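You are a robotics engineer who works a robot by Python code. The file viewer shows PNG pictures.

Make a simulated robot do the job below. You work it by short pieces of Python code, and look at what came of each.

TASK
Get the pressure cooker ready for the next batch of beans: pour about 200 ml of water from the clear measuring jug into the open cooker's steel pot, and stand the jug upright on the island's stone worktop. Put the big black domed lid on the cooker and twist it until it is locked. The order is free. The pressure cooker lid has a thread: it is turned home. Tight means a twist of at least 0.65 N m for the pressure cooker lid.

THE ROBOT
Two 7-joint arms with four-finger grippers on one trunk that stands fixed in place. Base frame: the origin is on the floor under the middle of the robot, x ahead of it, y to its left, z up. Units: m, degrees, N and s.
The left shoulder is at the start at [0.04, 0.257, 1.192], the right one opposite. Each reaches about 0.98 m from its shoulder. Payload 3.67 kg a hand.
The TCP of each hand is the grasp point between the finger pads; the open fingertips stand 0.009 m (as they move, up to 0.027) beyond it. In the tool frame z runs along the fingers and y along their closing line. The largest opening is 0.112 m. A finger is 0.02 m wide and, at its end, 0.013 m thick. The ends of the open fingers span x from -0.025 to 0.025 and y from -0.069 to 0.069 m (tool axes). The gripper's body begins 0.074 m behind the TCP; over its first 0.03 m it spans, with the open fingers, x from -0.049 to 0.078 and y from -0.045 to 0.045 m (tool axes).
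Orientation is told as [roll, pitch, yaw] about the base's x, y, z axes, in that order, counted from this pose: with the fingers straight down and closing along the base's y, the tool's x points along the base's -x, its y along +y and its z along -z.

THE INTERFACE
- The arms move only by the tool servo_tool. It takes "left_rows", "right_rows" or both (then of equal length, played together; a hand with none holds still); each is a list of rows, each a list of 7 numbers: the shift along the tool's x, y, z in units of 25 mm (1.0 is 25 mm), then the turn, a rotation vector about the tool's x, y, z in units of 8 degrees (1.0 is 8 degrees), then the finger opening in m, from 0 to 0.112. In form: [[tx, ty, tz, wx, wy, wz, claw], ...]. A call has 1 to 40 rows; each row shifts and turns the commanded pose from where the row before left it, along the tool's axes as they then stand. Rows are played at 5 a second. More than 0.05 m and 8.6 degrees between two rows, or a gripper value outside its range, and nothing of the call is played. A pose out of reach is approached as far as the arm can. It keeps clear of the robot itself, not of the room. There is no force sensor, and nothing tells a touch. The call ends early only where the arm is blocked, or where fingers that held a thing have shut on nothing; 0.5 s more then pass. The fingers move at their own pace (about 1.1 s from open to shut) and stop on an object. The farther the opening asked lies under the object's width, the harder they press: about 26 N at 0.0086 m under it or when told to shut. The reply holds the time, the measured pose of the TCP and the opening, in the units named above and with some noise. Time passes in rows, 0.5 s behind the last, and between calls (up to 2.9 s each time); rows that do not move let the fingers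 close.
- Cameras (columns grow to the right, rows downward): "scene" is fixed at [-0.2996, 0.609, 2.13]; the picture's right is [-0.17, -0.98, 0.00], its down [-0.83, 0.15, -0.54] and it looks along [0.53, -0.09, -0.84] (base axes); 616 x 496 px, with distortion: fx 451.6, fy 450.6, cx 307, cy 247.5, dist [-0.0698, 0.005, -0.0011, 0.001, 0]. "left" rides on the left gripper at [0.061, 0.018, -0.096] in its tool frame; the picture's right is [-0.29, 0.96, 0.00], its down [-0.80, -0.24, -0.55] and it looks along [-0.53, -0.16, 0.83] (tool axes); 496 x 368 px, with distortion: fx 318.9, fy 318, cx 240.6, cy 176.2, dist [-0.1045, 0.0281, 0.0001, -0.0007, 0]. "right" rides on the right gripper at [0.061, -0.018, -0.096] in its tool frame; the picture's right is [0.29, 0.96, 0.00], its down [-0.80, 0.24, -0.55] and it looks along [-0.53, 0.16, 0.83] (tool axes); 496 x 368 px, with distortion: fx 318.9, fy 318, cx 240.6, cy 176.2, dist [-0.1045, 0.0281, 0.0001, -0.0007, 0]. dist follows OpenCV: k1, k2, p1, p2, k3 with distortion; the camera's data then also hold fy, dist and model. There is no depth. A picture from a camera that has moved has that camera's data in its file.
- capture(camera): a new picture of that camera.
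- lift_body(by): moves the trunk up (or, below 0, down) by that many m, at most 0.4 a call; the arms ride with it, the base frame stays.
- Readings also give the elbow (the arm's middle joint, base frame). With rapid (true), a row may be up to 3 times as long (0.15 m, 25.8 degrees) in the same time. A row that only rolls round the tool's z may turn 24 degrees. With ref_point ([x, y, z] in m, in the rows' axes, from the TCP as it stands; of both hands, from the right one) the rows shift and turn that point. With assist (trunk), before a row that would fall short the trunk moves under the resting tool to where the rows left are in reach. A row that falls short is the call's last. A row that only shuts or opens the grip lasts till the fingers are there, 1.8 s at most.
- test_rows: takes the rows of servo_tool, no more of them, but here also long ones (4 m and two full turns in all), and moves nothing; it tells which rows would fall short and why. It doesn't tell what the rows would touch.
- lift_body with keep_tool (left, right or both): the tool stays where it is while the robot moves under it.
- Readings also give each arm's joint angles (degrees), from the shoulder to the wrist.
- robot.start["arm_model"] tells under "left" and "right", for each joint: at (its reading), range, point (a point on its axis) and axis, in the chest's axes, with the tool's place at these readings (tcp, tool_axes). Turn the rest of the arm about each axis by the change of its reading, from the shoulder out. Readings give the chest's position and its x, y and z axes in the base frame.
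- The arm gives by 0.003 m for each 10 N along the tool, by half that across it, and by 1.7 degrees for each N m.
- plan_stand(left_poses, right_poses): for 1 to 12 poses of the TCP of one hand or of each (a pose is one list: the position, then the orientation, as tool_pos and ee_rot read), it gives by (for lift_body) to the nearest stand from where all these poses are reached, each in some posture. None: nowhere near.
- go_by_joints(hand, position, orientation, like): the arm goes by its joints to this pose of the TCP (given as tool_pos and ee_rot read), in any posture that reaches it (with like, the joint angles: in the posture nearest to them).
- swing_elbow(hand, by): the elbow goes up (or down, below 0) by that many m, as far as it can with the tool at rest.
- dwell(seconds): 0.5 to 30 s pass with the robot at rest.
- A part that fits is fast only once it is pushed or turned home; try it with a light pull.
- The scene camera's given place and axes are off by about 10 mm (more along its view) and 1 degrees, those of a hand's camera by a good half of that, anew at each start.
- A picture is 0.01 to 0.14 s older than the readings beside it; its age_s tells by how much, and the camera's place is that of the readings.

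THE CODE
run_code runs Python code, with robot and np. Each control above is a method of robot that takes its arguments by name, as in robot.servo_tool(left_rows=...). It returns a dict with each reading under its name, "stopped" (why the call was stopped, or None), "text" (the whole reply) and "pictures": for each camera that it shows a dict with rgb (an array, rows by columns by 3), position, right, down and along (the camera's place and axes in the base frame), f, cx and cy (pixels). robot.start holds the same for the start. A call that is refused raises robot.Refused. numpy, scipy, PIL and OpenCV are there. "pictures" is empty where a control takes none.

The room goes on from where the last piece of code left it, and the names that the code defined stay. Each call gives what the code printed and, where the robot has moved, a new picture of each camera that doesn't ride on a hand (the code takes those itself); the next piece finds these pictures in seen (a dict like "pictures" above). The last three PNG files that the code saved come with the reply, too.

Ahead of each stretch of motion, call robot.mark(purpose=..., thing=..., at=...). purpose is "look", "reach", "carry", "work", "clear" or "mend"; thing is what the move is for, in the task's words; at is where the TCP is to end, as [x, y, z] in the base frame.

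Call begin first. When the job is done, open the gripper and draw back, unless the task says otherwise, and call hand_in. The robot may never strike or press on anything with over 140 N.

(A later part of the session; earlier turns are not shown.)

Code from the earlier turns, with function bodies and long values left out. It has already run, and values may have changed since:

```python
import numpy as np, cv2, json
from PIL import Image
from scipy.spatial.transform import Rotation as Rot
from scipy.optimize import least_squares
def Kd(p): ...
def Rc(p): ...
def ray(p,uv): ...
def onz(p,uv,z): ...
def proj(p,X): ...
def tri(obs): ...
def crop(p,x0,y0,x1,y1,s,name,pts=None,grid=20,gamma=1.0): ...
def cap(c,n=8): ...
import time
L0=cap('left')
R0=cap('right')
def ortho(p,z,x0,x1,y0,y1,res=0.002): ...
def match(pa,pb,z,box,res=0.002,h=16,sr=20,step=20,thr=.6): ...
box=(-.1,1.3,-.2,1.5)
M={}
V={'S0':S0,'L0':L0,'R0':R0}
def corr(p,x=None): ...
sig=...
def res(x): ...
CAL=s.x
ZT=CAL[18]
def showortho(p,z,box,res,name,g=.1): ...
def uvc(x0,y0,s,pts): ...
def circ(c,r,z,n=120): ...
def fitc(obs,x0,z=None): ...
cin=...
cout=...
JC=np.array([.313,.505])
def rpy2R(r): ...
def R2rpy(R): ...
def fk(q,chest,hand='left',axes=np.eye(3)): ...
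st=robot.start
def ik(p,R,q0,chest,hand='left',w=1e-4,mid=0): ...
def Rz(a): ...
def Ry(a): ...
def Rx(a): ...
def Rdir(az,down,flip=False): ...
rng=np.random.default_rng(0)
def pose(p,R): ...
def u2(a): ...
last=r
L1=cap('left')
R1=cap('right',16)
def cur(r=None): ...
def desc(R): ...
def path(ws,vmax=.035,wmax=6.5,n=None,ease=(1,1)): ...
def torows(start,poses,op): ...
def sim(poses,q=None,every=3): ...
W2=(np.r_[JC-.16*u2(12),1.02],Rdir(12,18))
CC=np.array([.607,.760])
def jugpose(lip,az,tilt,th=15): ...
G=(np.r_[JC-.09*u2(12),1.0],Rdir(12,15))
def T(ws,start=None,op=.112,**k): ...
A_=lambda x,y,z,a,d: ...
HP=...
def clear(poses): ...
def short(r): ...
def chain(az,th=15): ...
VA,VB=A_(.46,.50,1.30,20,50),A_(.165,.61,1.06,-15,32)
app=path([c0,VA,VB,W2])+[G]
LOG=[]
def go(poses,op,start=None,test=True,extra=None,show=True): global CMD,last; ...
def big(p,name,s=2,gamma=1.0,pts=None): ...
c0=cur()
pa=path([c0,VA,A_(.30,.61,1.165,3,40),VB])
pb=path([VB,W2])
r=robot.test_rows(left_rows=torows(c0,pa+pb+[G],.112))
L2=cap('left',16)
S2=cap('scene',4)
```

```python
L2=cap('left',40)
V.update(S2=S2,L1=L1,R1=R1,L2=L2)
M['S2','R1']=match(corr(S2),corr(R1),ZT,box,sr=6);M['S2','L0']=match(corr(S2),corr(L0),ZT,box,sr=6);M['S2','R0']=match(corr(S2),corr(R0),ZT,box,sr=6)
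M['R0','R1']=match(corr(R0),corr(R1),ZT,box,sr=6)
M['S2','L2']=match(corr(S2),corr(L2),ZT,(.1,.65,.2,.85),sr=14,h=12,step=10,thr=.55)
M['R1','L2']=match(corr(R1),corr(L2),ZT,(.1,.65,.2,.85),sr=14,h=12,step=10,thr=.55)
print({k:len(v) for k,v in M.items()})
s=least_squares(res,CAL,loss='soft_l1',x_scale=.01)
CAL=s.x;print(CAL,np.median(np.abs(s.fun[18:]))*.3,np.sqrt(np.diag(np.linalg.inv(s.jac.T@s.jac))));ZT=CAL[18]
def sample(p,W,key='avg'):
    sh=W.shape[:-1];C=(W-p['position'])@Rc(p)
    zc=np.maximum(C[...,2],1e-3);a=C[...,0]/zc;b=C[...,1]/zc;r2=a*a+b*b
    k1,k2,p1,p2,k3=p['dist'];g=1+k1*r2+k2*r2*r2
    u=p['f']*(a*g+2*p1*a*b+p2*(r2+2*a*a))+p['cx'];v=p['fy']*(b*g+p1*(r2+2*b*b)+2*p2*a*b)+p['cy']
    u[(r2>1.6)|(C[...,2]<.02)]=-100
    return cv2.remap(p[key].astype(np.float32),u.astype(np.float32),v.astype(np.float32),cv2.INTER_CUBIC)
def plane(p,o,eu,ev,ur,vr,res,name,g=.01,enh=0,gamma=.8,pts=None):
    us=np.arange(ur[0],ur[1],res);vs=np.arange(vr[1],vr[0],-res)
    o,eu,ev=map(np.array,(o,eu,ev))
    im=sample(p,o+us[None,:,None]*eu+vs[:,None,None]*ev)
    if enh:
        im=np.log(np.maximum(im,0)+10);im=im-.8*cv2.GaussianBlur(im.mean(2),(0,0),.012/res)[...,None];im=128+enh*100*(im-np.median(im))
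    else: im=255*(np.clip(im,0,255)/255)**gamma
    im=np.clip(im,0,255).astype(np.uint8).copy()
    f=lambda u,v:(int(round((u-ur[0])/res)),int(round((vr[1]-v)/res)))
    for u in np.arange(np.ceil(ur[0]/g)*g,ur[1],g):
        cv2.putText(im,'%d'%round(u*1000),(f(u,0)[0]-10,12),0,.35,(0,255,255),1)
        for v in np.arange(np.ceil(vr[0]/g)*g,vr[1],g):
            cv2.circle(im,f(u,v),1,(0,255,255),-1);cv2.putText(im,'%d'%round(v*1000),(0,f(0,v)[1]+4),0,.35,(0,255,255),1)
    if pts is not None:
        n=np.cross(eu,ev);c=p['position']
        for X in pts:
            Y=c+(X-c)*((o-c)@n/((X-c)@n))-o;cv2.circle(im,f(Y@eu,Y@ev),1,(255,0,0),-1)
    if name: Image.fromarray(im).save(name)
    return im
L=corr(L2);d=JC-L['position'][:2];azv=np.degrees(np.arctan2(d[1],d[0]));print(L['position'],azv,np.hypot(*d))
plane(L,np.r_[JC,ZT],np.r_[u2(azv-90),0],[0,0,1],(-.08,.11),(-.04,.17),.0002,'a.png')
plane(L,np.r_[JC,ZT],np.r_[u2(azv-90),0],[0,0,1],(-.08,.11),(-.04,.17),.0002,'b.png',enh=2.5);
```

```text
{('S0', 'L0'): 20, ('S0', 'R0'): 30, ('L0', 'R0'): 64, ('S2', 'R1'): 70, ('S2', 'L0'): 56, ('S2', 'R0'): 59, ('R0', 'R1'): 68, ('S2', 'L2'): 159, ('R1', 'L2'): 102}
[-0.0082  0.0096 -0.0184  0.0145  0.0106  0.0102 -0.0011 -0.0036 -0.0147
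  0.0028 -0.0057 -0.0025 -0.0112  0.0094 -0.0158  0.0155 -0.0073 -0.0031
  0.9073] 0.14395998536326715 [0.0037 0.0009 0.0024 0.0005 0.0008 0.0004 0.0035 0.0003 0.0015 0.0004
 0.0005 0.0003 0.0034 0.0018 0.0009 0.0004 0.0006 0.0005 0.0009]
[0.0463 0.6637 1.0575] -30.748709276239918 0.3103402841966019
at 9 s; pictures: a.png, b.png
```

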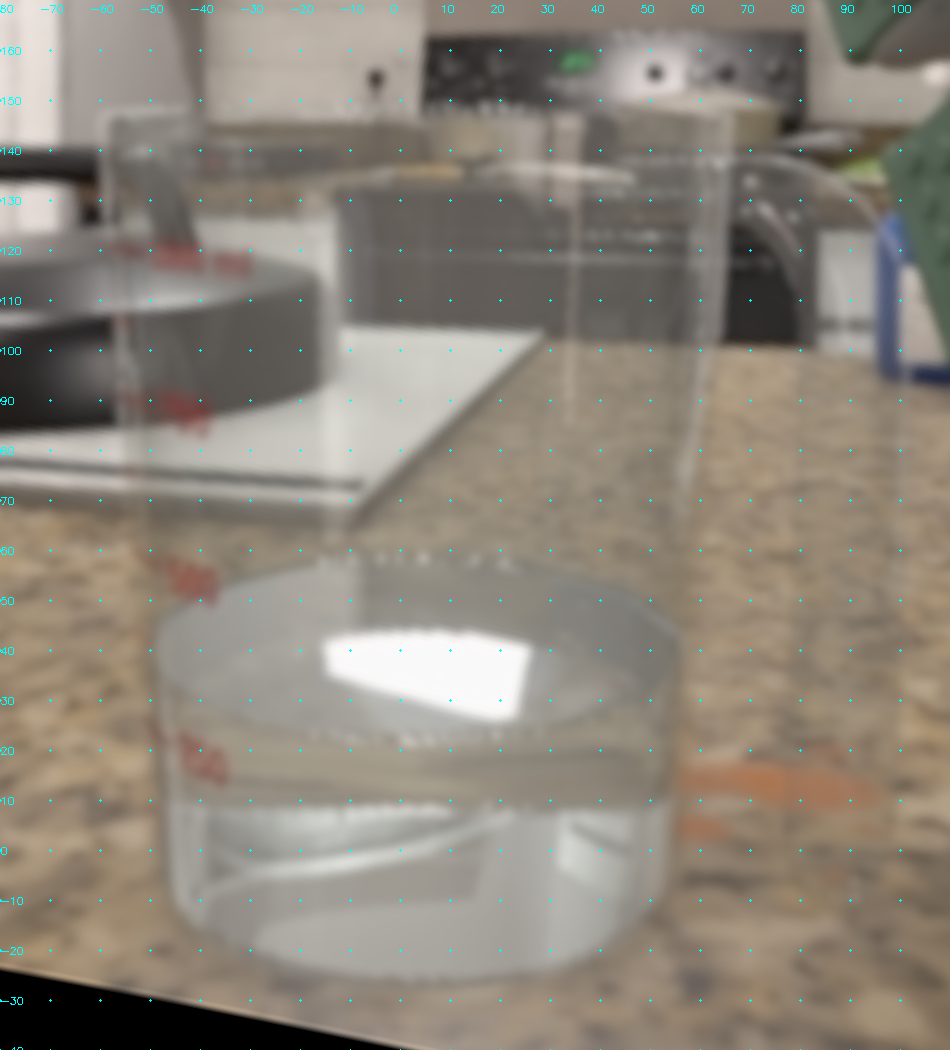

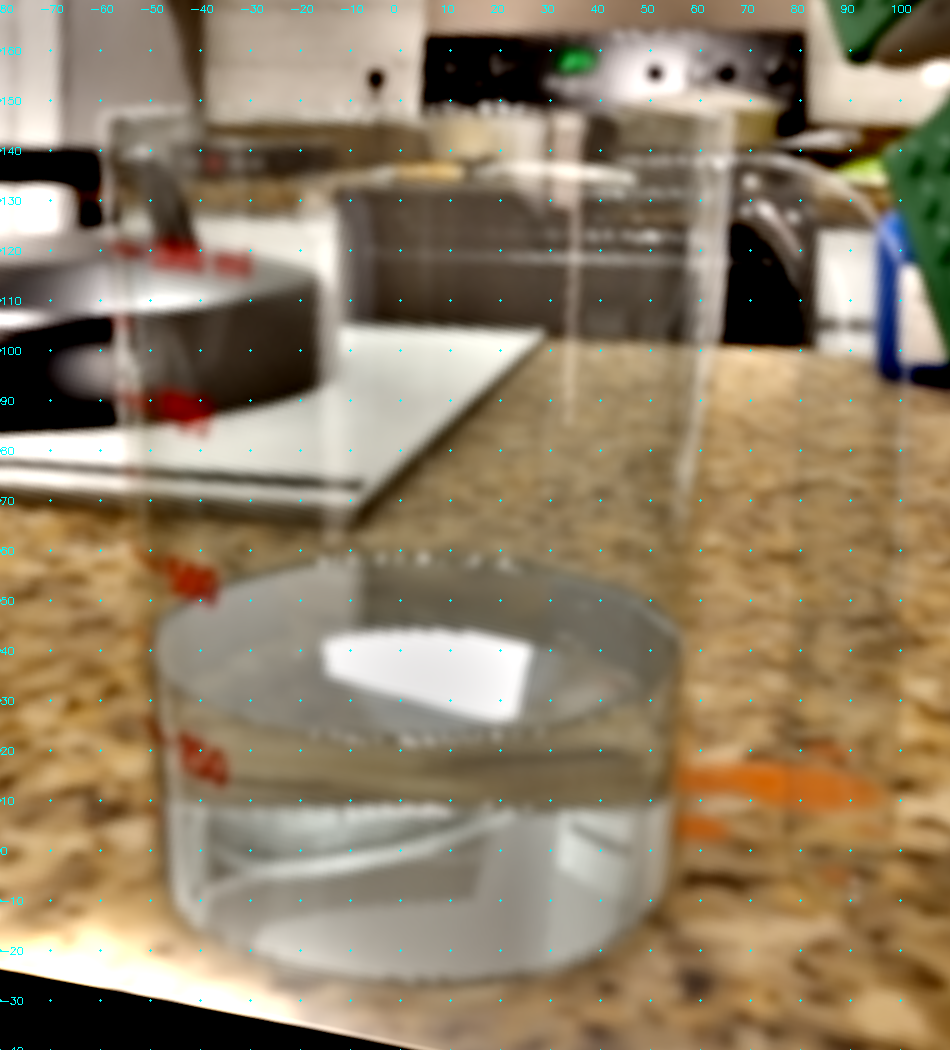

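```python
def toolpose(p):
    p=p.get('raw',p)
    return p['position']-Rc(p)@CAMT[p['cam']][1].T@CAMT[p['cam']][0],Rc(p)@CAMT[p['cam']][1].T
CAMT={}
for h,pp in (('left',L0),('right',R0)):
    sg=1 if h=='left' else -1
    Rt=rpy2R(st[h+'_ee_rot']);CAMT[h]=(Rt.T@(pp['position']-st[h+'_tool_pos']),Rt.T@Rc(pp));print(CAMT[h])
p_,R_=cur();print(R_.T@(L2['position']-p_),R_.T@Rc(L2))
tips=np.array([[x,y,.009] for y in(.0559,-.0559) for x in(.025,.005,-.005,-.025)])
def tipsW(p): 
    a,b=toolpose(p);return a+tips@b.T
uv=proj(L0,tipsW(L0));print(uv)
A=crop(L0,355,60,425,200,7,None,pts=uv,gamma=.7,grid=10);B=crop(L0,70,130,150,270,7,None,pts=uv,gamma=.7,grid=10)
Image.fromarray(np.hstack([B,A])).save('a.png')
uv=proj(R0,tipsW(R0));print(uv)
A=crop(R0,340,120,420,260,7,None,pts=uv,gamma=.7,grid=10);B=crop(R0,70,40,140,180,7,None,pts=uv,gamma=.7,grid=10)
Image.fromarray(np.hstack([B,A])).save('b.png')
crop(S2,232,300,317,370,12,'c.png',pts=proj(corr(S2),tipsW(L2)),grid=10);
```

```text
(array([ 0.0612,  0.0192, -0.0959]), array([[-0.2915, -0.7952, -0.5317],
       [ 0.9566, -0.242 , -0.1625],
       [ 0.0005, -0.556 ,  0.8312]]))
(array([ 0.0621, -0.0202, -0.0972]), array([[ 0.289 , -0.7981, -0.5287],
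       [ 0.9573,  0.2411,  0.1592],
       [ 0.0004, -0.5522,  0.8337]]))
[ 0.0611  0.0192 -0.0973] [[-0.2897 -0.7973 -0.5295]
 [ 0.9571 -0.2405 -0.1616]
 [ 0.0016 -0.5536  0.8328]]
[[380.4824  58.761 ]
 [384.5231 113.3965]
 [386.0278 137.3397]
 [388.2687 179.4442]
 [ 80.1701 146.5132]
 [106.2595 187.1362]
 [118.0701 205.2184]
 [139.4587 237.4779]]
[[400.836  148.7971]
 [375.3288 188.8391]
 [363.7484 206.7007]
 [342.7227 238.6297]
 [105.2126  63.0626]
 [100.9519 116.6769]
 [ 99.3234 140.2275]
 [ 96.8246 181.7304]]
at 9 s; pictures: a.png, b.png, c.png
```

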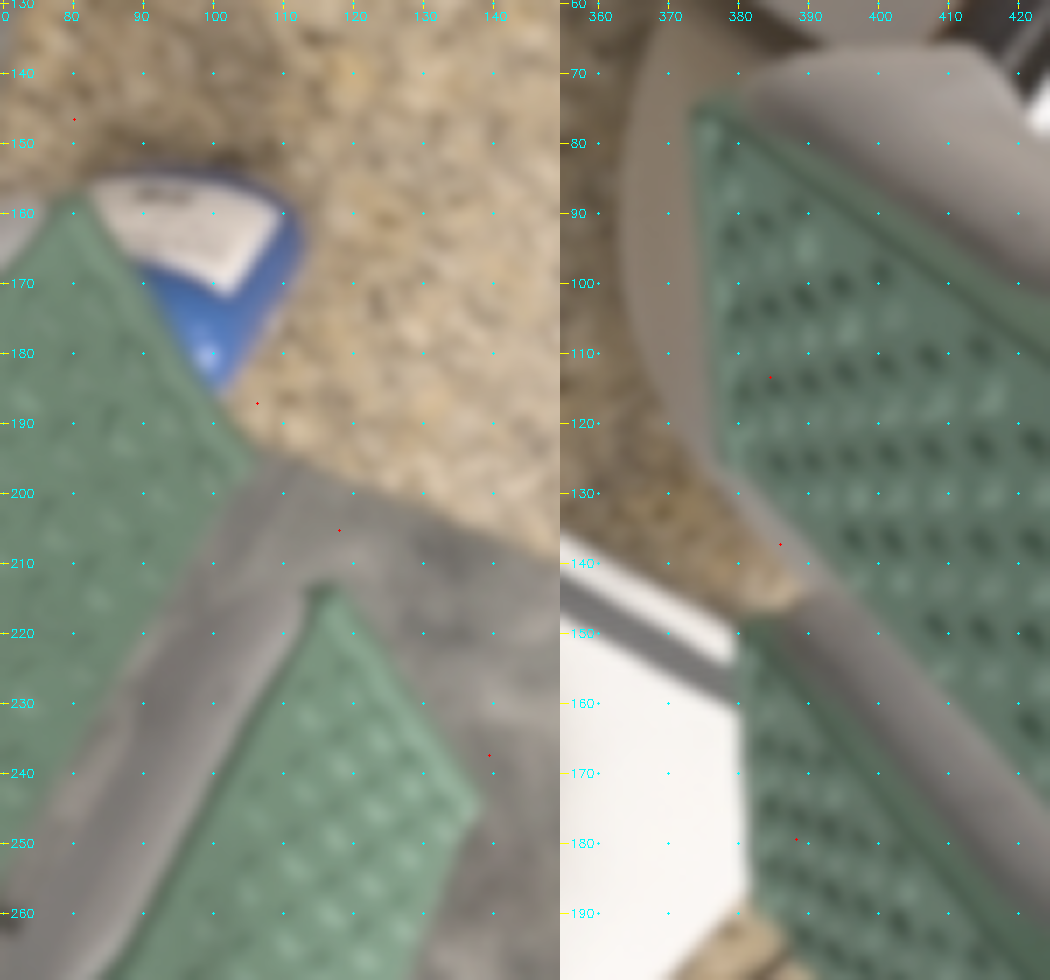

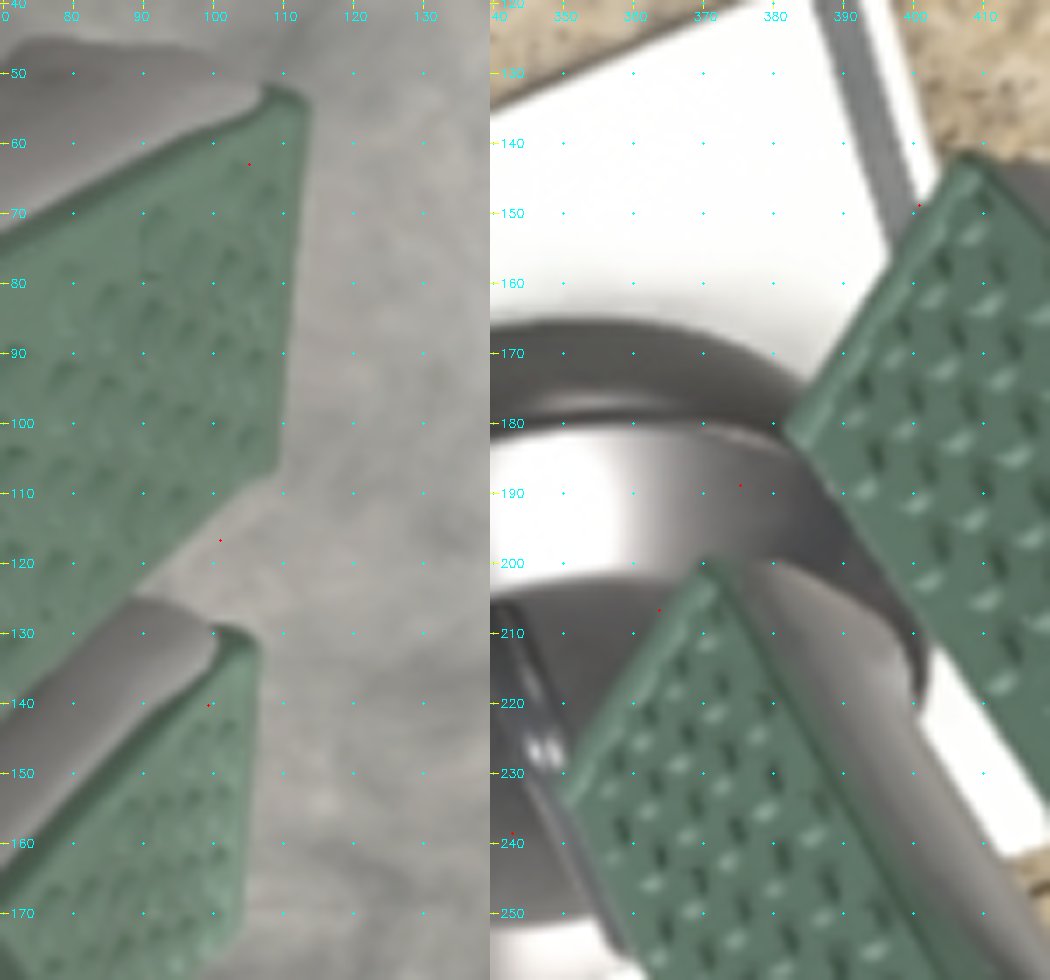

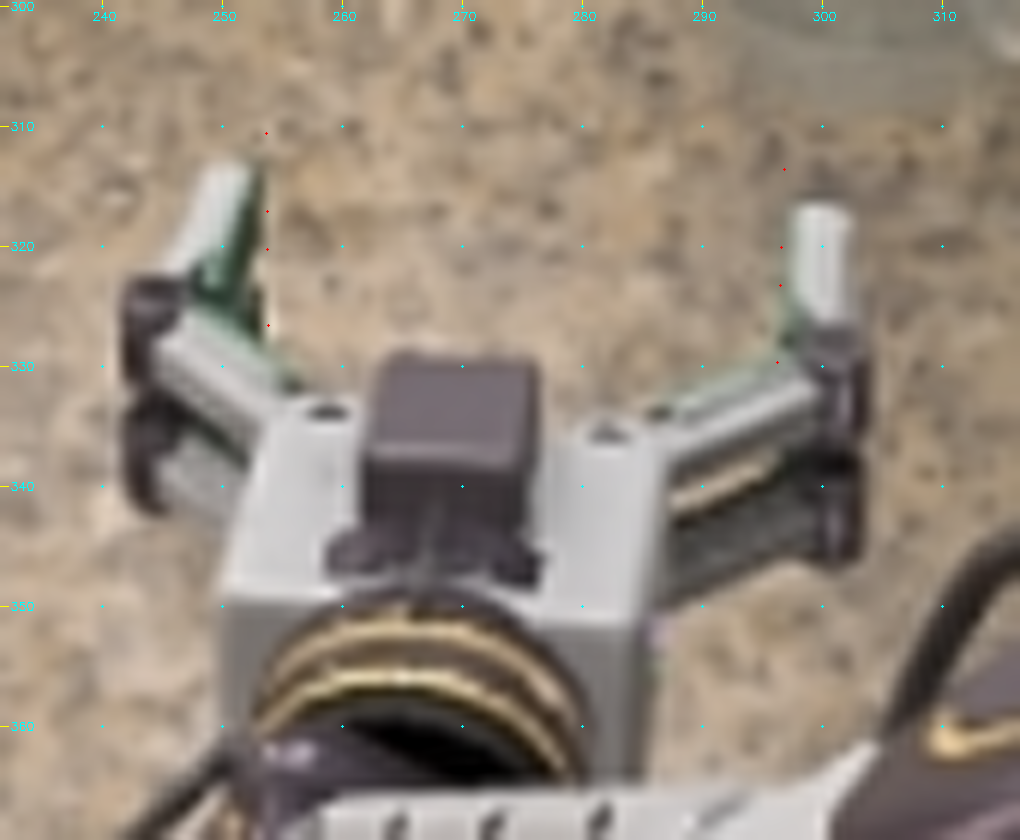

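```python
def orth(M_):
    u,s_,vt=np.linalg.svd(M_);return u@vt
CAMT['left']=(np.array([.061,.0184,-.096]),orth(np.array([[-.290,-.7968,-.530],[.957,-.2413,-.161],[0,-.554,.8325]])))
CAMT['right']=(np.array([.061,-.0184,-.096]),orth(np.array([[.290,-.7968,-.530],[.957,.2413,.161],[0,-.554,.8325]])))
TIPOBS={'L0':np.array([(373.3,74.5),(377.8,126.5),(380,149),(382,188),(81.5,156.5),(106,195.5),(117,213),(138.5,244.5)]),
        'R0':np.array([(406.7,141),(381.5,181.3),(369.7,199.3),(349,233),(113.8,54),(109.3,106.8),(107,131),(104,172)])}
SCOBS=[('L2',tips[[3,7]],np.array([(253.3,313.2),(296.8,316.5)]))]
TIES=[[('S0',(235.9,225)),('L0',(418,36.3))],[('S0',(322,150.9)),('L0',(260.2,214)),('R0',(320.6,225.7))]]
def vcorr(n,x):
    q=corr(V[n],x)
    if n in HV:
        i=19+6*HV.index(n);q['position']=q['position']+x[i:i+3]
        q['right'],q['down'],q['along']=(Rot.from_rotvec(x[i+3:i+6]).as_matrix()@Rc(q)).T
    return q
def res2(x):
    C={n:vcorr(n,x) for n in V}
    r=[x[:18]/sig,(x[19:].reshape(-1,6)/np.r_[[.0008]*3,[np.radians(.1)]*3]).ravel()]
    for n,uv in TIPOBS.items(): r.append(((proj(corr(V[n],x),tipsW(V[n]))-uv)/2.).ravel())
    for n,X,uv in SCOBS:
        a,b=toolpose(V[n]);r.append(((proj(C['S0'],a+X@b.T)-uv)/.6).ravel())
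    for t in TIES:
        X=tri([(C[n],uv) for n,uv in t])[0];r.append(np.ravel([(proj(C[n],X)-uv)/.5 for n,uv in t]))
    for (a,b),m in M.items():
        if len(m)==0: continue
        e=(proj(C[a],onz(C[b],m[:,2:4],x[18]))-m[:,:2]).ravel()/.4
        r.append(e/(1+e*e)**.35*min(1,(40/len(m))**.5))
    return np.concatenate(r)
def calib():
    global HV,CAL,ZT,C
    HV=[n for n in V if n[0]!='S']
    x0=np.zeros(19+6*len(HV));x0[:19]=CAL[:19]
    s=least_squares(res2,x0,x_scale=.01,max_nfev=40);CAL=s.x;ZT=CAL[18]
    C={n:vcorr(n,CAL) for n in V}
    print(CAL[:18].reshape(3,6),ZT,np.sqrt(np.diag(np.linalg.inv(s.jac.T@s.jac)))[18],CAL[19:].reshape(-1,6),sep='\n')
    print({k:round(float(np.median(np.abs(proj(C[k[0]],onz(C[k[1]],m[:,2:4],ZT))-m[:,:2]))),2) for k,m in M.items() if len(m)})
    print([np.abs(proj(corr(V[n]),tipsW(V[n]))-uv).max() for n,uv in TIPOBS.items()])
calib()
oldL=L;oldo=np.r_[JC,.9073]
def frompl(px): 
    px=np.array(px,float);return proj(oldL,oldo+(-.08+px[:,:1]*.0002)*np.r_[u2(azv-90),0]+(.17-px[:,1:]*.0002)*np.array([0,0,1]))
S=C['S2'];L=C['L2']
wat=[(S,uvc(265,235,10,[(290,420),(340,390),(400,380),(470,395),(530,440),(560,495),(235,570),(265,630),(330,675),(400,690)])),
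     (C['R0'],uvc(416,0,9,[(715,150),(640,195),(570,280),(525,380),(525,470),(570,545),(640,590),(715,608)])),
     (L,frompl([(157,645),(190,605),(250,578),(320,562),(420,556),(505,562),(600,585),(660,615),(682,648),(320,736),(410,742),(540,734)]))]
print('water',fitc(wat,[.3,.5,.05,.96]))
print('jug base',fitc([(S,uvc(265,235,10,[(262,690),(300,728),(350,745),(400,748),(450,740),(500,715)])),(C['R0'],uvc(416,0,9,[(715,95),(660,92),(570,135),(490,215),(440,290),(420,380)])),
   (L,frompl([(175,895),(205,932),(260,960),(340,977),(420,982),(520,973),(600,950),(650,915),(668,880)]))],[.3,.5,.05,.92]))
print('rim',[fitc([(S,uvc(265,235,10,[(244,497),(263,515),(300,535),(316,543),(400,555),(494,207),(528,225),(524,510)]))],[.3,.5,.05],z) for z in (1.05,1.06)])
```

```text
[[-0.0032  0.0061  0.0072  0.0151  0.0056  0.0119]
 [ 0.0024 -0.0036 -0.0039  0.0035 -0.0047 -0.0014]
 [-0.0033  0.0036 -0.002   0.0091 -0.0067 -0.0008]]
0.9099462698863071
0.0008651870436503455
[[-0.0004  0.0003  0.0007  0.0004  0.0004 -0.0006]
 [ 0.0012  0.0009 -0.0001  0.0009  0.0001 -0.0006]
 [ 0.     -0.      0.      0.     -0.     -0.    ]
 [-0.0005 -0.0004  0.0001 -0.001   0.0003  0.0002]
 [-0.0004 -0.0005 -0.0007 -0.0004  0.0004 -0.0009]]
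{('S0', 'L0'): 0.05, ('S0', 'R0'): 0.03, ('L0', 'R0'): 0.05, ('S2', 'R1'): 0.04, ('S2', 'L0'): 0.05, ('S2', 'R0'): 0.04, ('R0', 'R1'): 0.03, ('S2', 'L2'): 0.07, ('R1', 'L2'): 0.07}
[np.float64(1.7557091334561363), np.float64(1.4070880908339802)]
water (array([0.3132, 0.507 , 0.0499, 0.9546]), np.float64(0.0040886961640915))
jug base (array([0.3118, 0.5079, 0.049 , 0.9157]), np.float64(0.0028245420186284384))
rim [(array([0.3145, 0.5068, 0.0584]), np.float64(0.0008416785411834299)), (array([0.3088, 0.5078, 0.0578]), np.float64(0.0008338169366793116))]
at 9 s; pictures: none, as the robot has not moved
```

```python
def cres(p,uv,c,r,z):
    Q=proj(p,circ(c,r,z,720));out=[]
    for w in uv:
        i=np.argmin(((Q-w)**2).sum(1));t=Q[(i+1)%720]-Q[i-1];t/=np.linalg.norm(t);d=w-Q[i];out.append(t[0]*d[1]-t[1]*d[0])
    return np.array(out)
def fitp(obs,x0,z=None):
    f=lambda x:np.concatenate([cres(p,uv,x[:2],x[2],x[3] if z is None else z) for p,uv in obs])
    s=least_squares(f,x0,x_scale=.01,diff_step=1e-5,loss='soft_l1',f_scale=.5);return s.x,s.fun.round(1)
print(fitp(wat,[.313,.507,.05,.955]))
JC=np.array([.3125,.5072])
d=JC-L['position'][:2];az2=np.degrees(np.arctan2(d[1],d[0]));print(L['position'],az2,np.hypot(*d))
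plane(L,np.r_[JC,ZT],np.r_[u2(az2-90),0],[0,0,1],(-.08,.11),(-.04,.17),.0002,'a.png',enh=2.5,pts=np.r_[circ(JC,.05,.955),circ(JC,.059,1.055),circ(JC,.047,.914)])
S2b=corr(cap('scene',16))
plane(S2b,np.r_[JC,1.04],[0,-1,0],[1,0,0],(-.09,.09),(-.14,.1),.00025,'b.png',g=.02,enh=3.5)
R2=cap('right',30)
plane(corr(R2),np.r_[JC,1.04],[0,-1,0],[1,0,0],(-.09,.15),(-.14,.1),.00025,'c.png',g=.02,enh=3.5);
```

```text
(array([0.3122, 0.5065, 0.0499, 0.9546]), array([ 0.1,  0.6,  0.7,  0.6,  0.1, -0.2, -0.4, -0.2, -0.2,  0.1, -2. ,
       -1. , -0.8, -0. , -0.1, -0.6,  0.4,  2.5, -0.5, -0.5, -0. ,  0.3,
        0.3,  0.2, -0.2,  0. ,  0.5,  0.3,  0.1,  0.6]))
[0.0571 0.6619 1.0578] -31.196022162145105 0.29858622405962754
at 9 s; pictures: a.png, b.png, c.png
```

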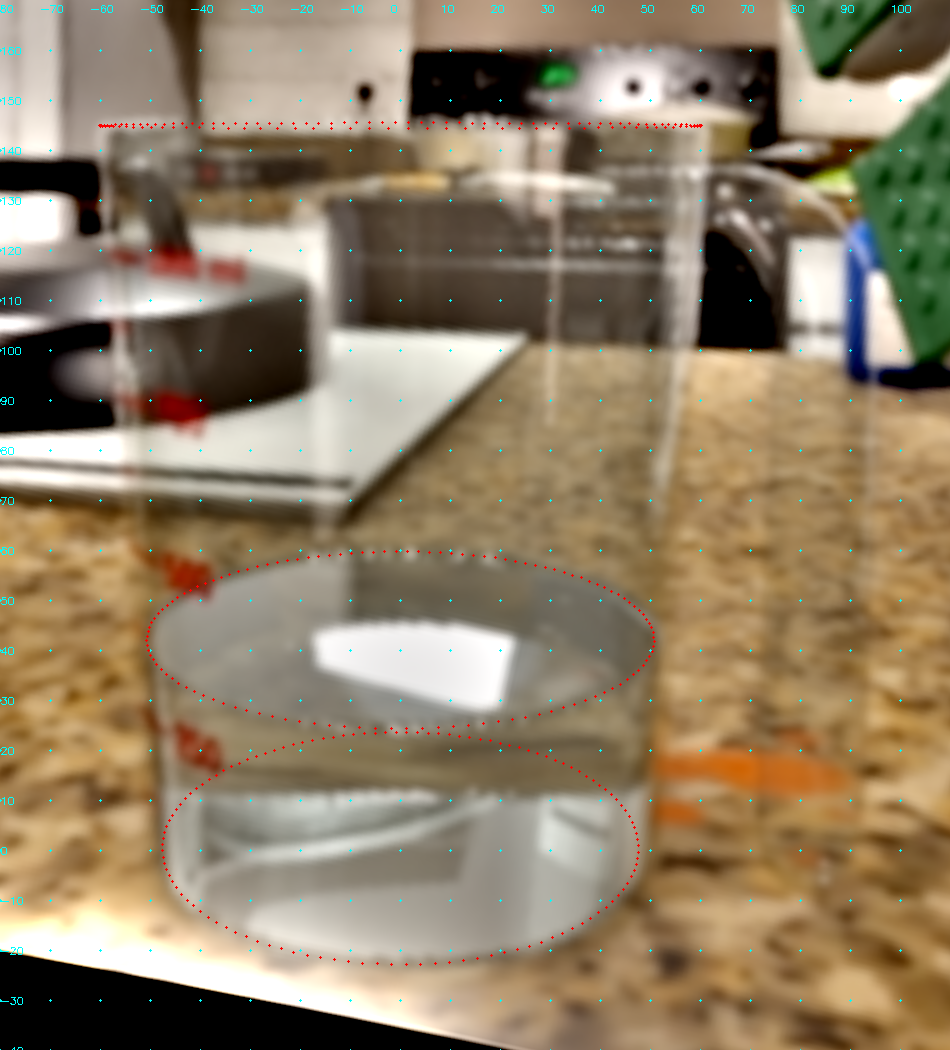

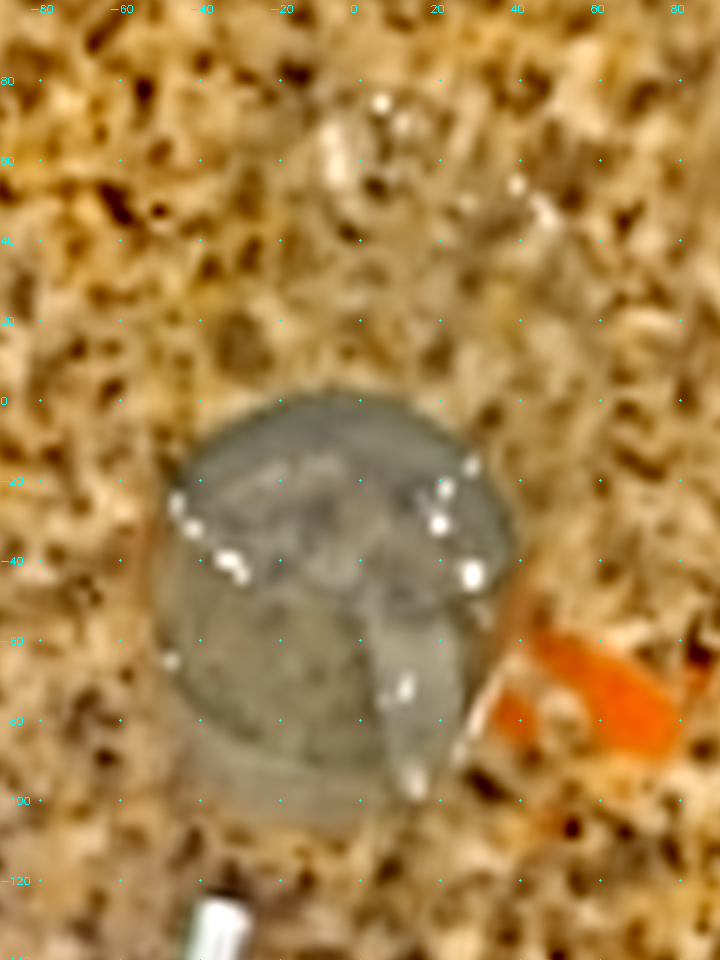

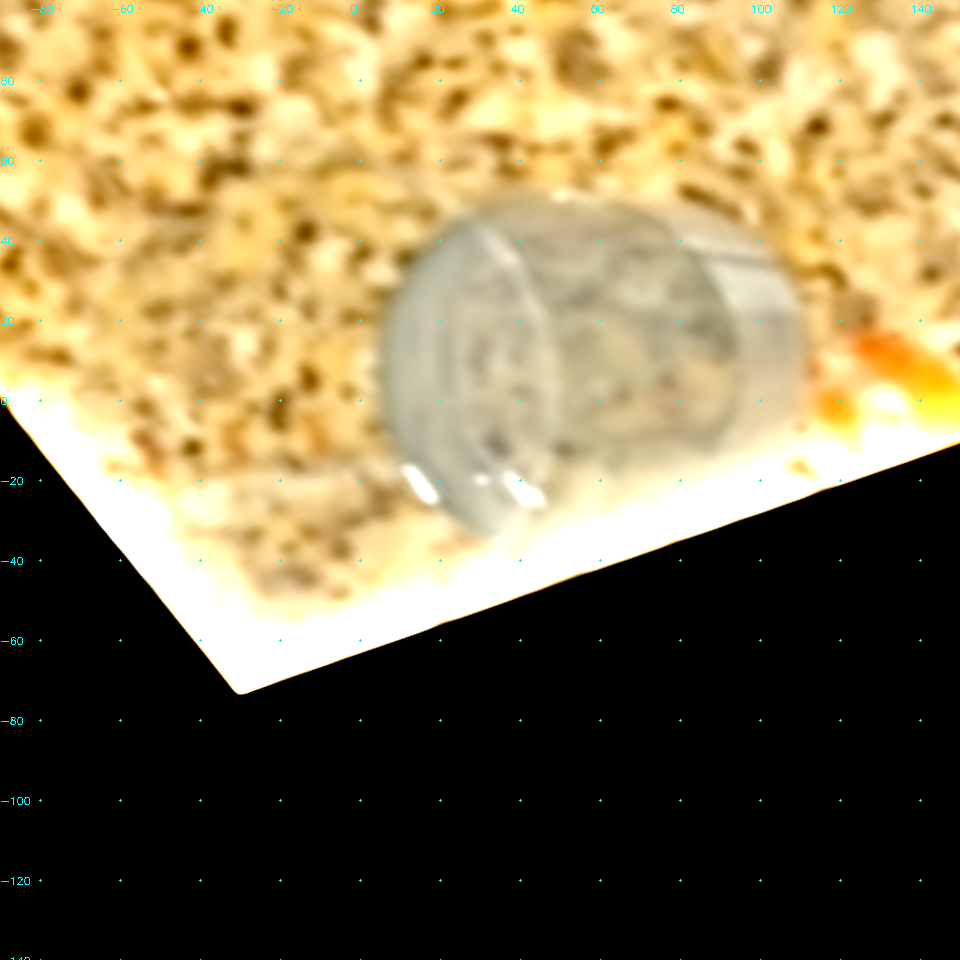

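```python
AZ=11.
W2=(np.r_[JC-.15*u2(AZ),1.008],Rdir(AZ,16))
G=(np.r_[JC-.097*u2(AZ),.998],Rdir(AZ,15))
c0=cur();pb=path([c0,A_(.155,.535,1.03,0,23),W2],vmax=.03,wmax=5)
print(len(pb),clear(pb),robot.test_rows(left_rows=torows(c0,pb+[G],.08))['text'])
hb=JC-.095*u2(AZ);print(min(np.linalg.norm((p+HP@R_.T)[:,:2]-hb,axis=1).min() for p,R_ in pb))
go(pb,np.linspace(.108,.07,len(pb)))
L3=cap('left',40);S3=cap('scene',4);big(L3,'a.png')
L=corr(L3)
plane(L,np.r_[hb,ZT],np.r_[u2(AZ-90),0],[0,0,1],(-.06,.06),(0,.16),.00016,'b.png',enh=2.5);
```

```text
9 [0.042 0.224 0.027] every row is in reach
0.0365739257533152
t 11.5 stop None pos [0.1637 0.4806 1.005 ] [11.1 16.   0.4] open 0.0695 err [-0.0016  0.002  -0.003 ] [ 0.35  0.06 -0.05] q [49.0, 109.6, -146.6, 129.7, 90.0, 78.7, -28.4] chest [0.0025, 0.003, 1.3905]
at 11 s; pictures: scene, a.png, b.png
```

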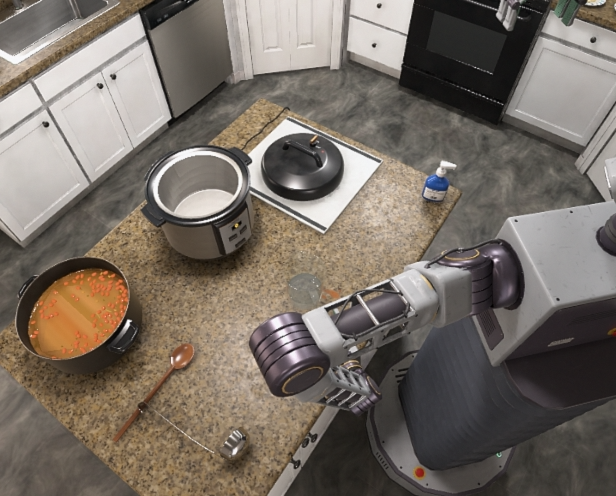

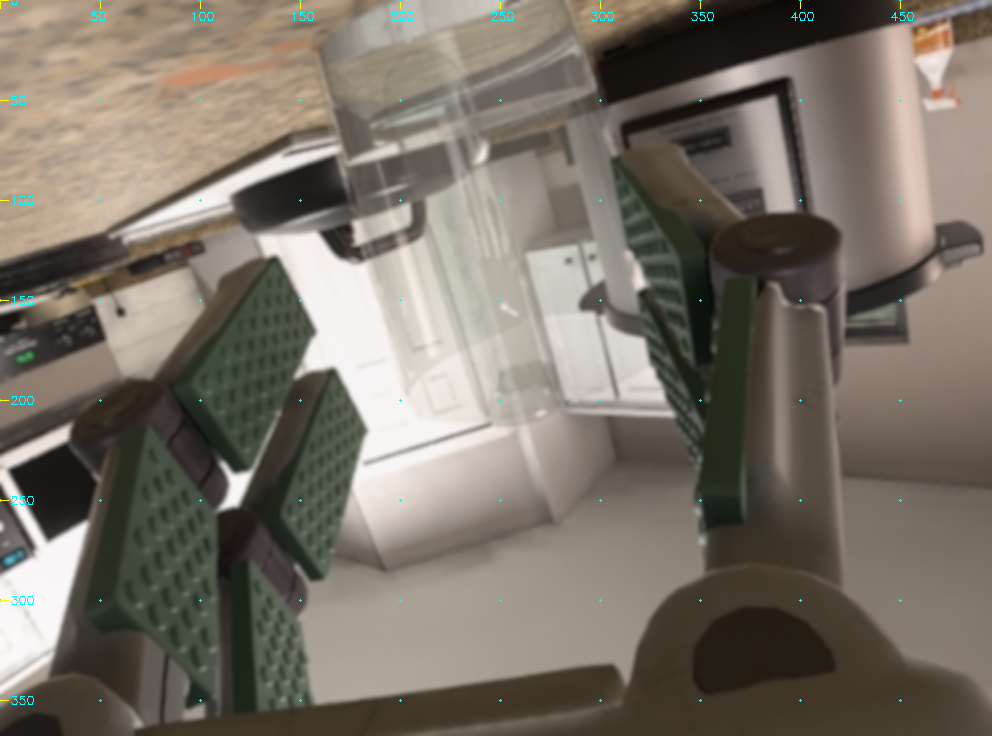

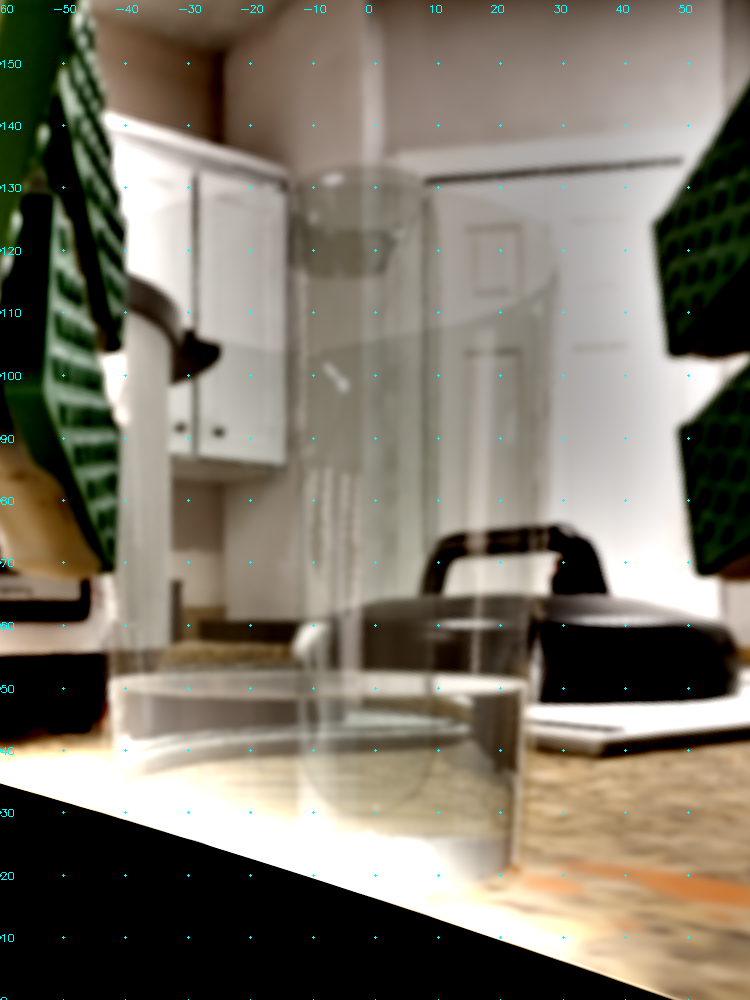

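```python
print(toolpose(L3)[0],desc(toolpose(L3)[1]),L['position'])
S=C['S2'];Lz=C['L0']
cin=[(S,cin[0][1])];cout=[(S,cout[0][1]),(Lz,cout[1][1])]
print('floor',fitp([(S,uvc(130,125,7,[(312,605),(360,540),(450,478),(560,452),(650,460),(720,492)])),(Lz,uvc(350,0,7,[(915,772),(970,690),(1015,600)]))],[.6,.75,.1,.98])[0])
print('outer',fitp(cout,[.6,.76,.15,1.14])[0])
for z in (1.13,1.14,1.15): print(z,fitp(cin,[.6,.76,.11],z)[0])
CC=np.array([.606,.762]);d=CC-L['position'][:2];a3=np.degrees(np.arctan2(d[1],d[0]))
plane(L,np.r_[CC,ZT],np.r_[u2(a3-90),0],[0,0,1],(-.23,.23),(-.04,.33),.0005,'a.png',g=.02)
def rin(h): return .0473+(h-.0035)*.0765
gx,gh=np.meshgrid(np.arange(-.06,.06,.0004),np.arange(.0037,.145,.0004))
gw=2*np.sqrt(np.maximum(0,rin(gh)**2-gx**2))*.0004**2*1e6
def vol(t,lev):
    t=np.radians(t);return (gw*np.clip((lev-(gh*np.cos(t)-gx*np.sin(t)))/.0004+.5,0,1)).sum()
def lv(t,r,h): t=np.radians(t);return h*np.cos(t)-r*np.sin(t)
print('V0',vol(0,.0446),[round(vol(0,h)) for h in (.037,.067,.0955,.1215)])
for t in range(50,84,2): print(t,[round(vol(t,lv(t,r,h))) for r,h in((.058,.145),(.0565,.125),(.07,.145))])
AZ=10.2
TJ=np.array([-.099,0,.086]);RJ=Rdir(0,15)
def jp(base,az,t=0,ref=(0,0,0)):
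    Rj=Rz(az)@Ry(t);return (np.array(base)+Rj@(TJ-ref),Rj@RJ)
G=jp(np.r_[JC,ZT],AZ)
def pourp(t,az): return jp(np.r_[CC-.14*u2(az),1.18],az,t,(.05,0,0))
for az in (0,5,10,15,20):
    car=path([G,jp(np.r_[JC+[.003,.008],ZT+.04],AZ-1),jp([.345,.595,1.08],(az+5)/2,3),jp([.385,.675,1.19],az,12),pourp(35,az)],vmax=.03)
    po=[pourp(t,az) for t in range(40,84,6)]
    print(az,len(car),robot.test_rows(left_rows=torows(cur(),[G]+car+po+[pourp(55,az)]+car[::-2]+[G],.02))['text'][:150])
```

```text
[0.1631 0.4808 1.0066] [11.1 15.9  0.2] [0.0495 0.4815 0.9706]
floor [0.6121 0.7642 0.1121 0.9791]
outer [0.6129 0.7657 0.1546 1.1368]
1.13 [0.616  0.7641 0.1166]
1.14 [0.6067 0.7626 0.1155]
1.15 [0.5975 0.7611 0.1143]
V0 308.5058992934211 [248, 494, 748, 998]
50 [596, 439, 472]
52 [555, 402, 424]
54 [511, 366, 376]
56 [465, 330, 330]
58 [420, 296, 286]
60 [375, 263, 244]
62 [333, 232, 205]
64 [291, 203, 168]
66 [252, 175, 135]
68 [215, 149, 104]
70 [180, 124, 77]
72 [147, 101, 53]
74 [116, 80, 33]
76 [88, 60, 17]
78 [62, 43, 6]
80 [40, 27, 0]
82 [21, 14, 0]
0 19 left hand would fall short: row 12, 13, 14, 15, 16, 17, 18, 19, 20, 21, 22, 23, 24, 25, 26, 27, 28, 29, 33, 34, 35, 36, 37, 38, 39, 40 (row 12: joint 
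5 19 left hand would fall short: row 11, 12, 13, 14, 15, 16, 17, 18, 19, 20, 21, 22, 23, 24, 25, 26, 27, 28, 29, 30, 31, 32, 33, 34, 35 (row 11: joint 2 at
10 19 left hand would fall short: row 11, 12, 13, 14, 15, 16, 17, 18, 19, 20, 21, 22, 23, 24, 25, 26, 27, 28, 29, 30, 31, 32, 33, 34, 35 (row 11: joint 2 at
15 19 left hand would fall short: row 11, 12, 13, 14, 15, 16, 17, 18, 19, 20, 21, 22, 23, 24, 25, 26, 27, 28, 29, 30, 31, 32, 33, 34, 35 (row 11: joint 2 at
20 18 left hand would fall short: row 11, 12, 13, 14, 15, 16, 17, 18, 19, 20, 21, 22, 23, 24, 25, 26, 27, 28, 29, 30, 31, 32, 33 (row 11: joint 2, 4 at its
at 11 s; pictures: scene, a.png
```

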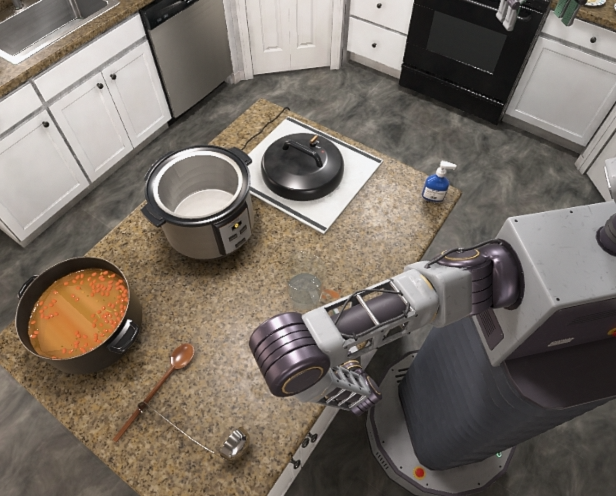

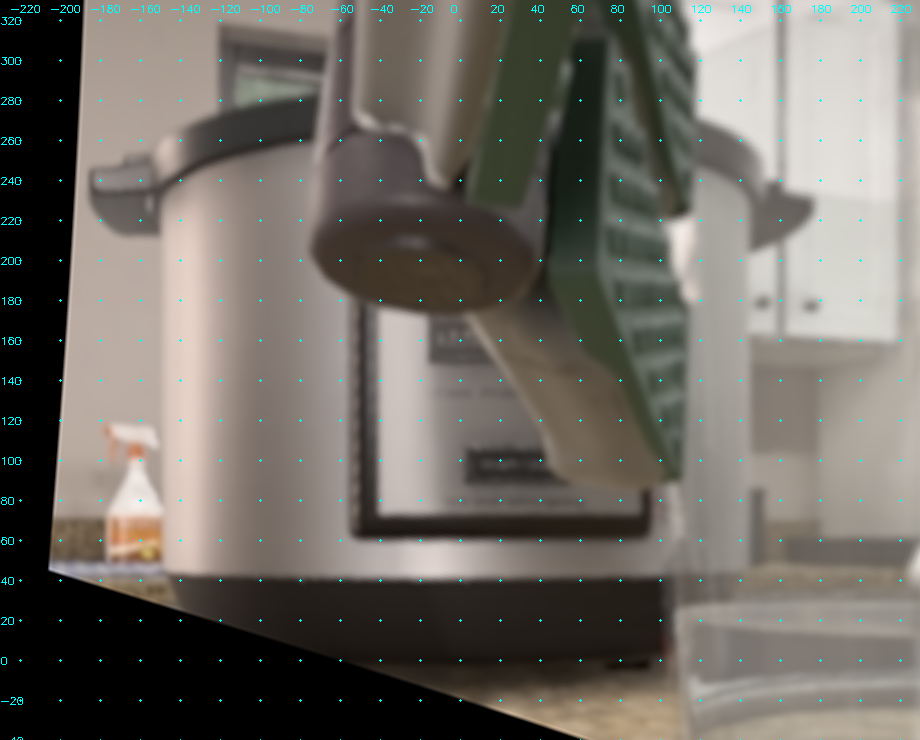

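```python
CC=np.array([.607,.763])
JP=np.r_[circ((0,0),.05,0,16),circ((0,0),.055,.07,16),circ((0,0),.06,.145,16),[[.072,0,.145],[-.1,0,.03]]]
def jugW(pose,X=None):
    p,R_=pose;Rj=R_@RJ.T;return p+((JP if X is None else X)-TJ)@Rj.T
def clr2(poses):
    m=9
    for ps in poses:
        X=np.r_[jugW(ps),ps[0]+HP@ps[1].T]
        m=min(m,np.hypot(np.maximum(0,np.linalg.norm(X[:,:2]-CC,axis=1)-.178),np.maximum(0,X[:,2]-1.15)).min())
    return round(m,3)
def mk(a,b,az): return path([G,jp(np.r_[JC+.08*(np.array(a[:2])-JC),ZT+.025],AZ+.08*(a[3]-AZ)),jp(a[:3],a[3],2),jp(b[:3],b[3],b[4]),pourp(40,az)],vmax=.035)
t=time.time();n=0;good=[]
while time.time()-t<120:
    az=rng.uniform(-30,30)
    if rng.random()<.5:
        a=[rng.uniform(.27,.36),rng.uniform(.6,.76),rng.uniform(.97,1.08),rng.uniform(-20,15)]
        b=[rng.uniform(.33,.42),rng.uniform(.68,.85),rng.uniform(1.14,1.22),az+rng.uniform(-8,8),rng.uniform(5,25)]
    else:
        a=[rng.uniform(.38,.55),rng.uniform(.48,.58),rng.uniform(.98,1.1),rng.uniform(-10,20)]
        b=[rng.uniform(.42,.56),rng.uniform(.53,.68),rng.uniform(1.16,1.22),az+rng.uniform(-8,8),rng.uniform(5,25)]
    car=mk(a,b,az)
    if clr2(car)<.025 or len(car)>23: continue
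    r=robot.test_rows(left_rows=torows(cur(),[G]+car+[pourp(x,az) for x in(55,68,80,55)]+car[::-2]+[G],.02))['text'];n+=1
    if 'short' not in r: good.append((a,b,az));print(len(car),np.round(a,2),np.round(b,2),round(az),clr2(car))
print(n,len(good))
```

```text
22 [0.31 0.67 0.97 3.81] [ 0.35  0.85  1.2  20.2  10.48] 15 0.03
21 [0.35 0.67 1.06 9.6 ] [  0.36   0.81   1.2  -19.22  12.99] -23 0.027
Traceback (most recent call last):
  File "code25", line 24, in <module>
    r=robot.test_rows(left_rows=torows(cur(),[G]+car+[pourp(x,az) for x in(55,68,80,55)]+car[::-2]+[G],.02))['text'];n+=1
      ~~~~~~~~~~~~~~~^^^^^^^^^^^^^^^^^^^^^^^^^^^^^^^^^^^^^^^^^^^^^^^^^^^^^^^^^^^^^^^^^^^^^^^^^^^^^^^^^^^^^^^
Refused: the rows must be a list of 1 to 40 entries
at 11 s; pictures: scene
```

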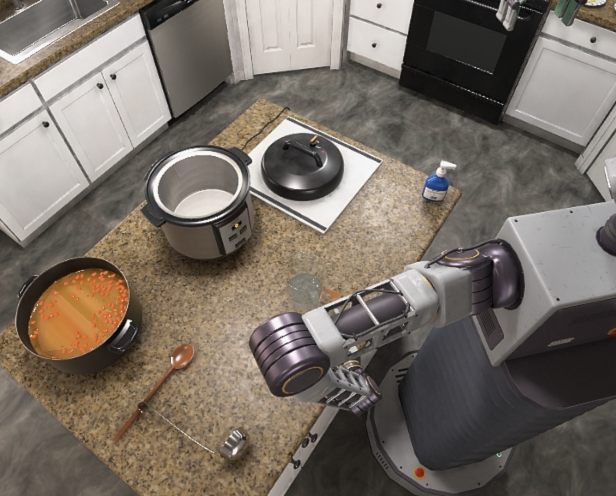

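```python
for az in (-25,-18,-10,0):
  for a,b in [([.325,.66,1.05,0],[.36,.79,1.19,az,12]),([.31,.68,1.05,0],[.35,.81,1.19,az,12]),([.33,.63,1.05,-4],[.36,.76,1.19,az,12]),([.31,.70,1.04,-5],[.355,.84,1.19,az,12])]:
    car=mk(a,b,az)
    r=robot.test_rows(left_rows=torows(cur(),[G]+car+[pourp(x,az) for x in(55,68,80,55)]+car[::-3]+[G],.02))['text']
    print(az,a,b,len(car),clr2(car),r[r.find('('):][:100] if 'short' in r else r)
car=mk([.325,.66,1.05,0],[.36,.79,1.19,-18,12],-18)
q=sim([G]+car+[pourp(x,-18) for x in range(45,81,5)],every=2)
```

```text
-25 [0.325, 0.66, 1.05, 0] [0.36, 0.79, 1.19, -25, 12] 20 0.03 every row is in reach
-25 [0.31, 0.68, 1.05, 0] [0.35, 0.81, 1.19, -25, 12] 21 0.03 (row 25: joint 1 at its end (1 is at the shoulder); short by 0.006 m and 1.0 degrees; another postur
-25 [0.33, 0.63, 1.05, -4] [0.36, 0.76, 1.19, -25, 12] 20 0.03 every row is in reach
-25 [0.31, 0.7, 1.04, -5] [0.355, 0.84, 1.19, -25, 12] 22 0.03 (row 26: joint 1 at its end (1 is at the shoulder); short by 0.005 m and 1.0 degrees; another postur
-18 [0.325, 0.66, 1.05, 0] [0.36, 0.79, 1.19, -18, 12] 20 0.03 every row is in reach
-18 [0.31, 0.68, 1.05, 0] [0.35, 0.81, 1.19, -18, 12] 21 0.03 every row is in reach
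-18 [0.33, 0.63, 1.05, -4] [0.36, 0.76, 1.19, -18, 12] 19 0.03 every row is in reach
-18 [0.31, 0.7, 1.04, -5] [0.355, 0.84, 1.19, -18, 12] 21 0.03 every row is in reach
-10 [0.325, 0.66, 1.05, 0] [0.36, 0.79, 1.19, -10, 12] 20 0.03 every row is in reach
-10 [0.31, 0.68, 1.05, 0] [0.35, 0.81, 1.19, -10, 12] 20 0.03 every row is in reach
-10 [0.33, 0.63, 1.05, -4] [0.36, 0.76, 1.19, -10, 12] 19 0.03 every row is in reach
-10 [0.31, 0.7, 1.04, -5] [0.355, 0.84, 1.19, -10, 12] 21 0.03 every row is in reach
0 [0.325, 0.66, 1.05, 0] [0.36, 0.79, 1.19, 0, 12] 20 0.03 every row is in reach
0 [0.31, 0.68, 1.05, 0] [0.35, 0.81, 1.19, 0, 12] 20 0.03 every row is in reach
0 [0.33, 0.63, 1.05, -4] [0.36, 0.76, 1.19, 0, 12] 19 0.03 every row is in reach
0 [0.31, 0.7, 1.04, -5] [0.355, 0.84, 1.19, 0, 12] 21 0.03 every row is in reach
0 [0.215 0.49  0.996] [10.2 15.   0. ] [  50.  106. -140.  128.   96.   74.  -28.] 0.0000 wr [0.01 0.45 1.05] el [-0.04  0.6   1.42]
2 [0.216 0.504 1.022] [ 9.4 15.   0. ] [  45.  113. -133.  130.   93.   70.  -25.] 0.0000 wr [0.01 0.47 1.08] el [-0.06  0.59  1.46]
4 [0.219 0.546 1.067] [ 7.3 15.5  0. ] [  37.  123. -122.  131.   87.   63.  -15.] 0.0000 wr [0.01 0.52 1.13] el [-0.08  0.57  1.52]
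6 [0.224 0.603 1.104] [ 4.1 16.3  0. ] [  31.  129. -112.  126.   80.   60.    0.] 0.0000 wr [0.01 0.59 1.17] el [-0.07  0.55  1.56]
8 [0.23  0.666 1.144] [-0.5 17.  -0. ] [  25.  132. -104.  117.   72.   62.   16.] 0.0000 wr [0.02 0.67 1.21] el [-0.06  0.54  1.58]
10 [0.236 0.726 1.192] [-6.8 17.5 -0. ] [ 20. 133. -98. 105.  64.  68.  31.] 0.0000 wr [0.03 0.75 1.26] el [-0.04  0.54  1.59]
12 [0.249 0.776 1.244] [-13.1  19.6   0.1] [ 15. 132. -92.  92.  57.  74.  44.] 0.0000 wr [0.05 0.82 1.32] el [-0.02  0.54  1.6 ]
14 [0.278 0.81  1.288] [-17.5  25.4   0. ] [  9. 132. -84.  81.  50.  77.  55.] 0.0000 wr [0.09 0.87 1.39] el [0.01 0.54 1.6 ]
16 [0.328 0.825 1.318] [-18.8  36.5  -0.1] [ -1. 134. -73.  74.  44.  74.  66.] 0.0000 wr [0.16 0.88 1.45] el [0.05 0.53 1.61]
18 [0.388 0.826 1.335] [-18.2  49.3  -0.1] [-13. 138. -63.  68.  38.  71.  78.] 0.0000 wr [0.25 0.87 1.51] el [0.11 0.51 1.62]
20 [0.418 0.824 1.342] [-18.  55.  -0.] [-19. 139. -57.  64.  33.  71.  85.] 0.0000 wr [0.3  0.86 1.53] el [0.13 0.51 1.62]
22 [0.445 0.816 1.349] [-18.  65.   0.] [-26. 142. -53.  59.  27.  73.  93.] 0.0000 wr [0.36 0.84 1.55] el [0.17 0.5  1.62]
24 [0.474 0.806 1.352] [-18.  75.   0.] [-34. 143. -48.  52.  20.  77. 101.] 0.0000 wr [0.42 0.82 1.57] el [0.21 0.49 1.6 ]
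26 [0.502 0.797 1.349] [-18.  85.   0.] [-44. 144. -43.  41.  14.  84. 108.] 0.0000 wr [0.48 0.8  1.57] el [0.24 0.48 1.57]
28 [0.53  0.788 1.342] [162.  85. 180.] [-60. 142. -37.  20.  11.  96. 113.] 0.0002 wr [0.55 0.78 1.57] el [0.28 0.49 1.5 ]
at 11 s; pictures: scene
```

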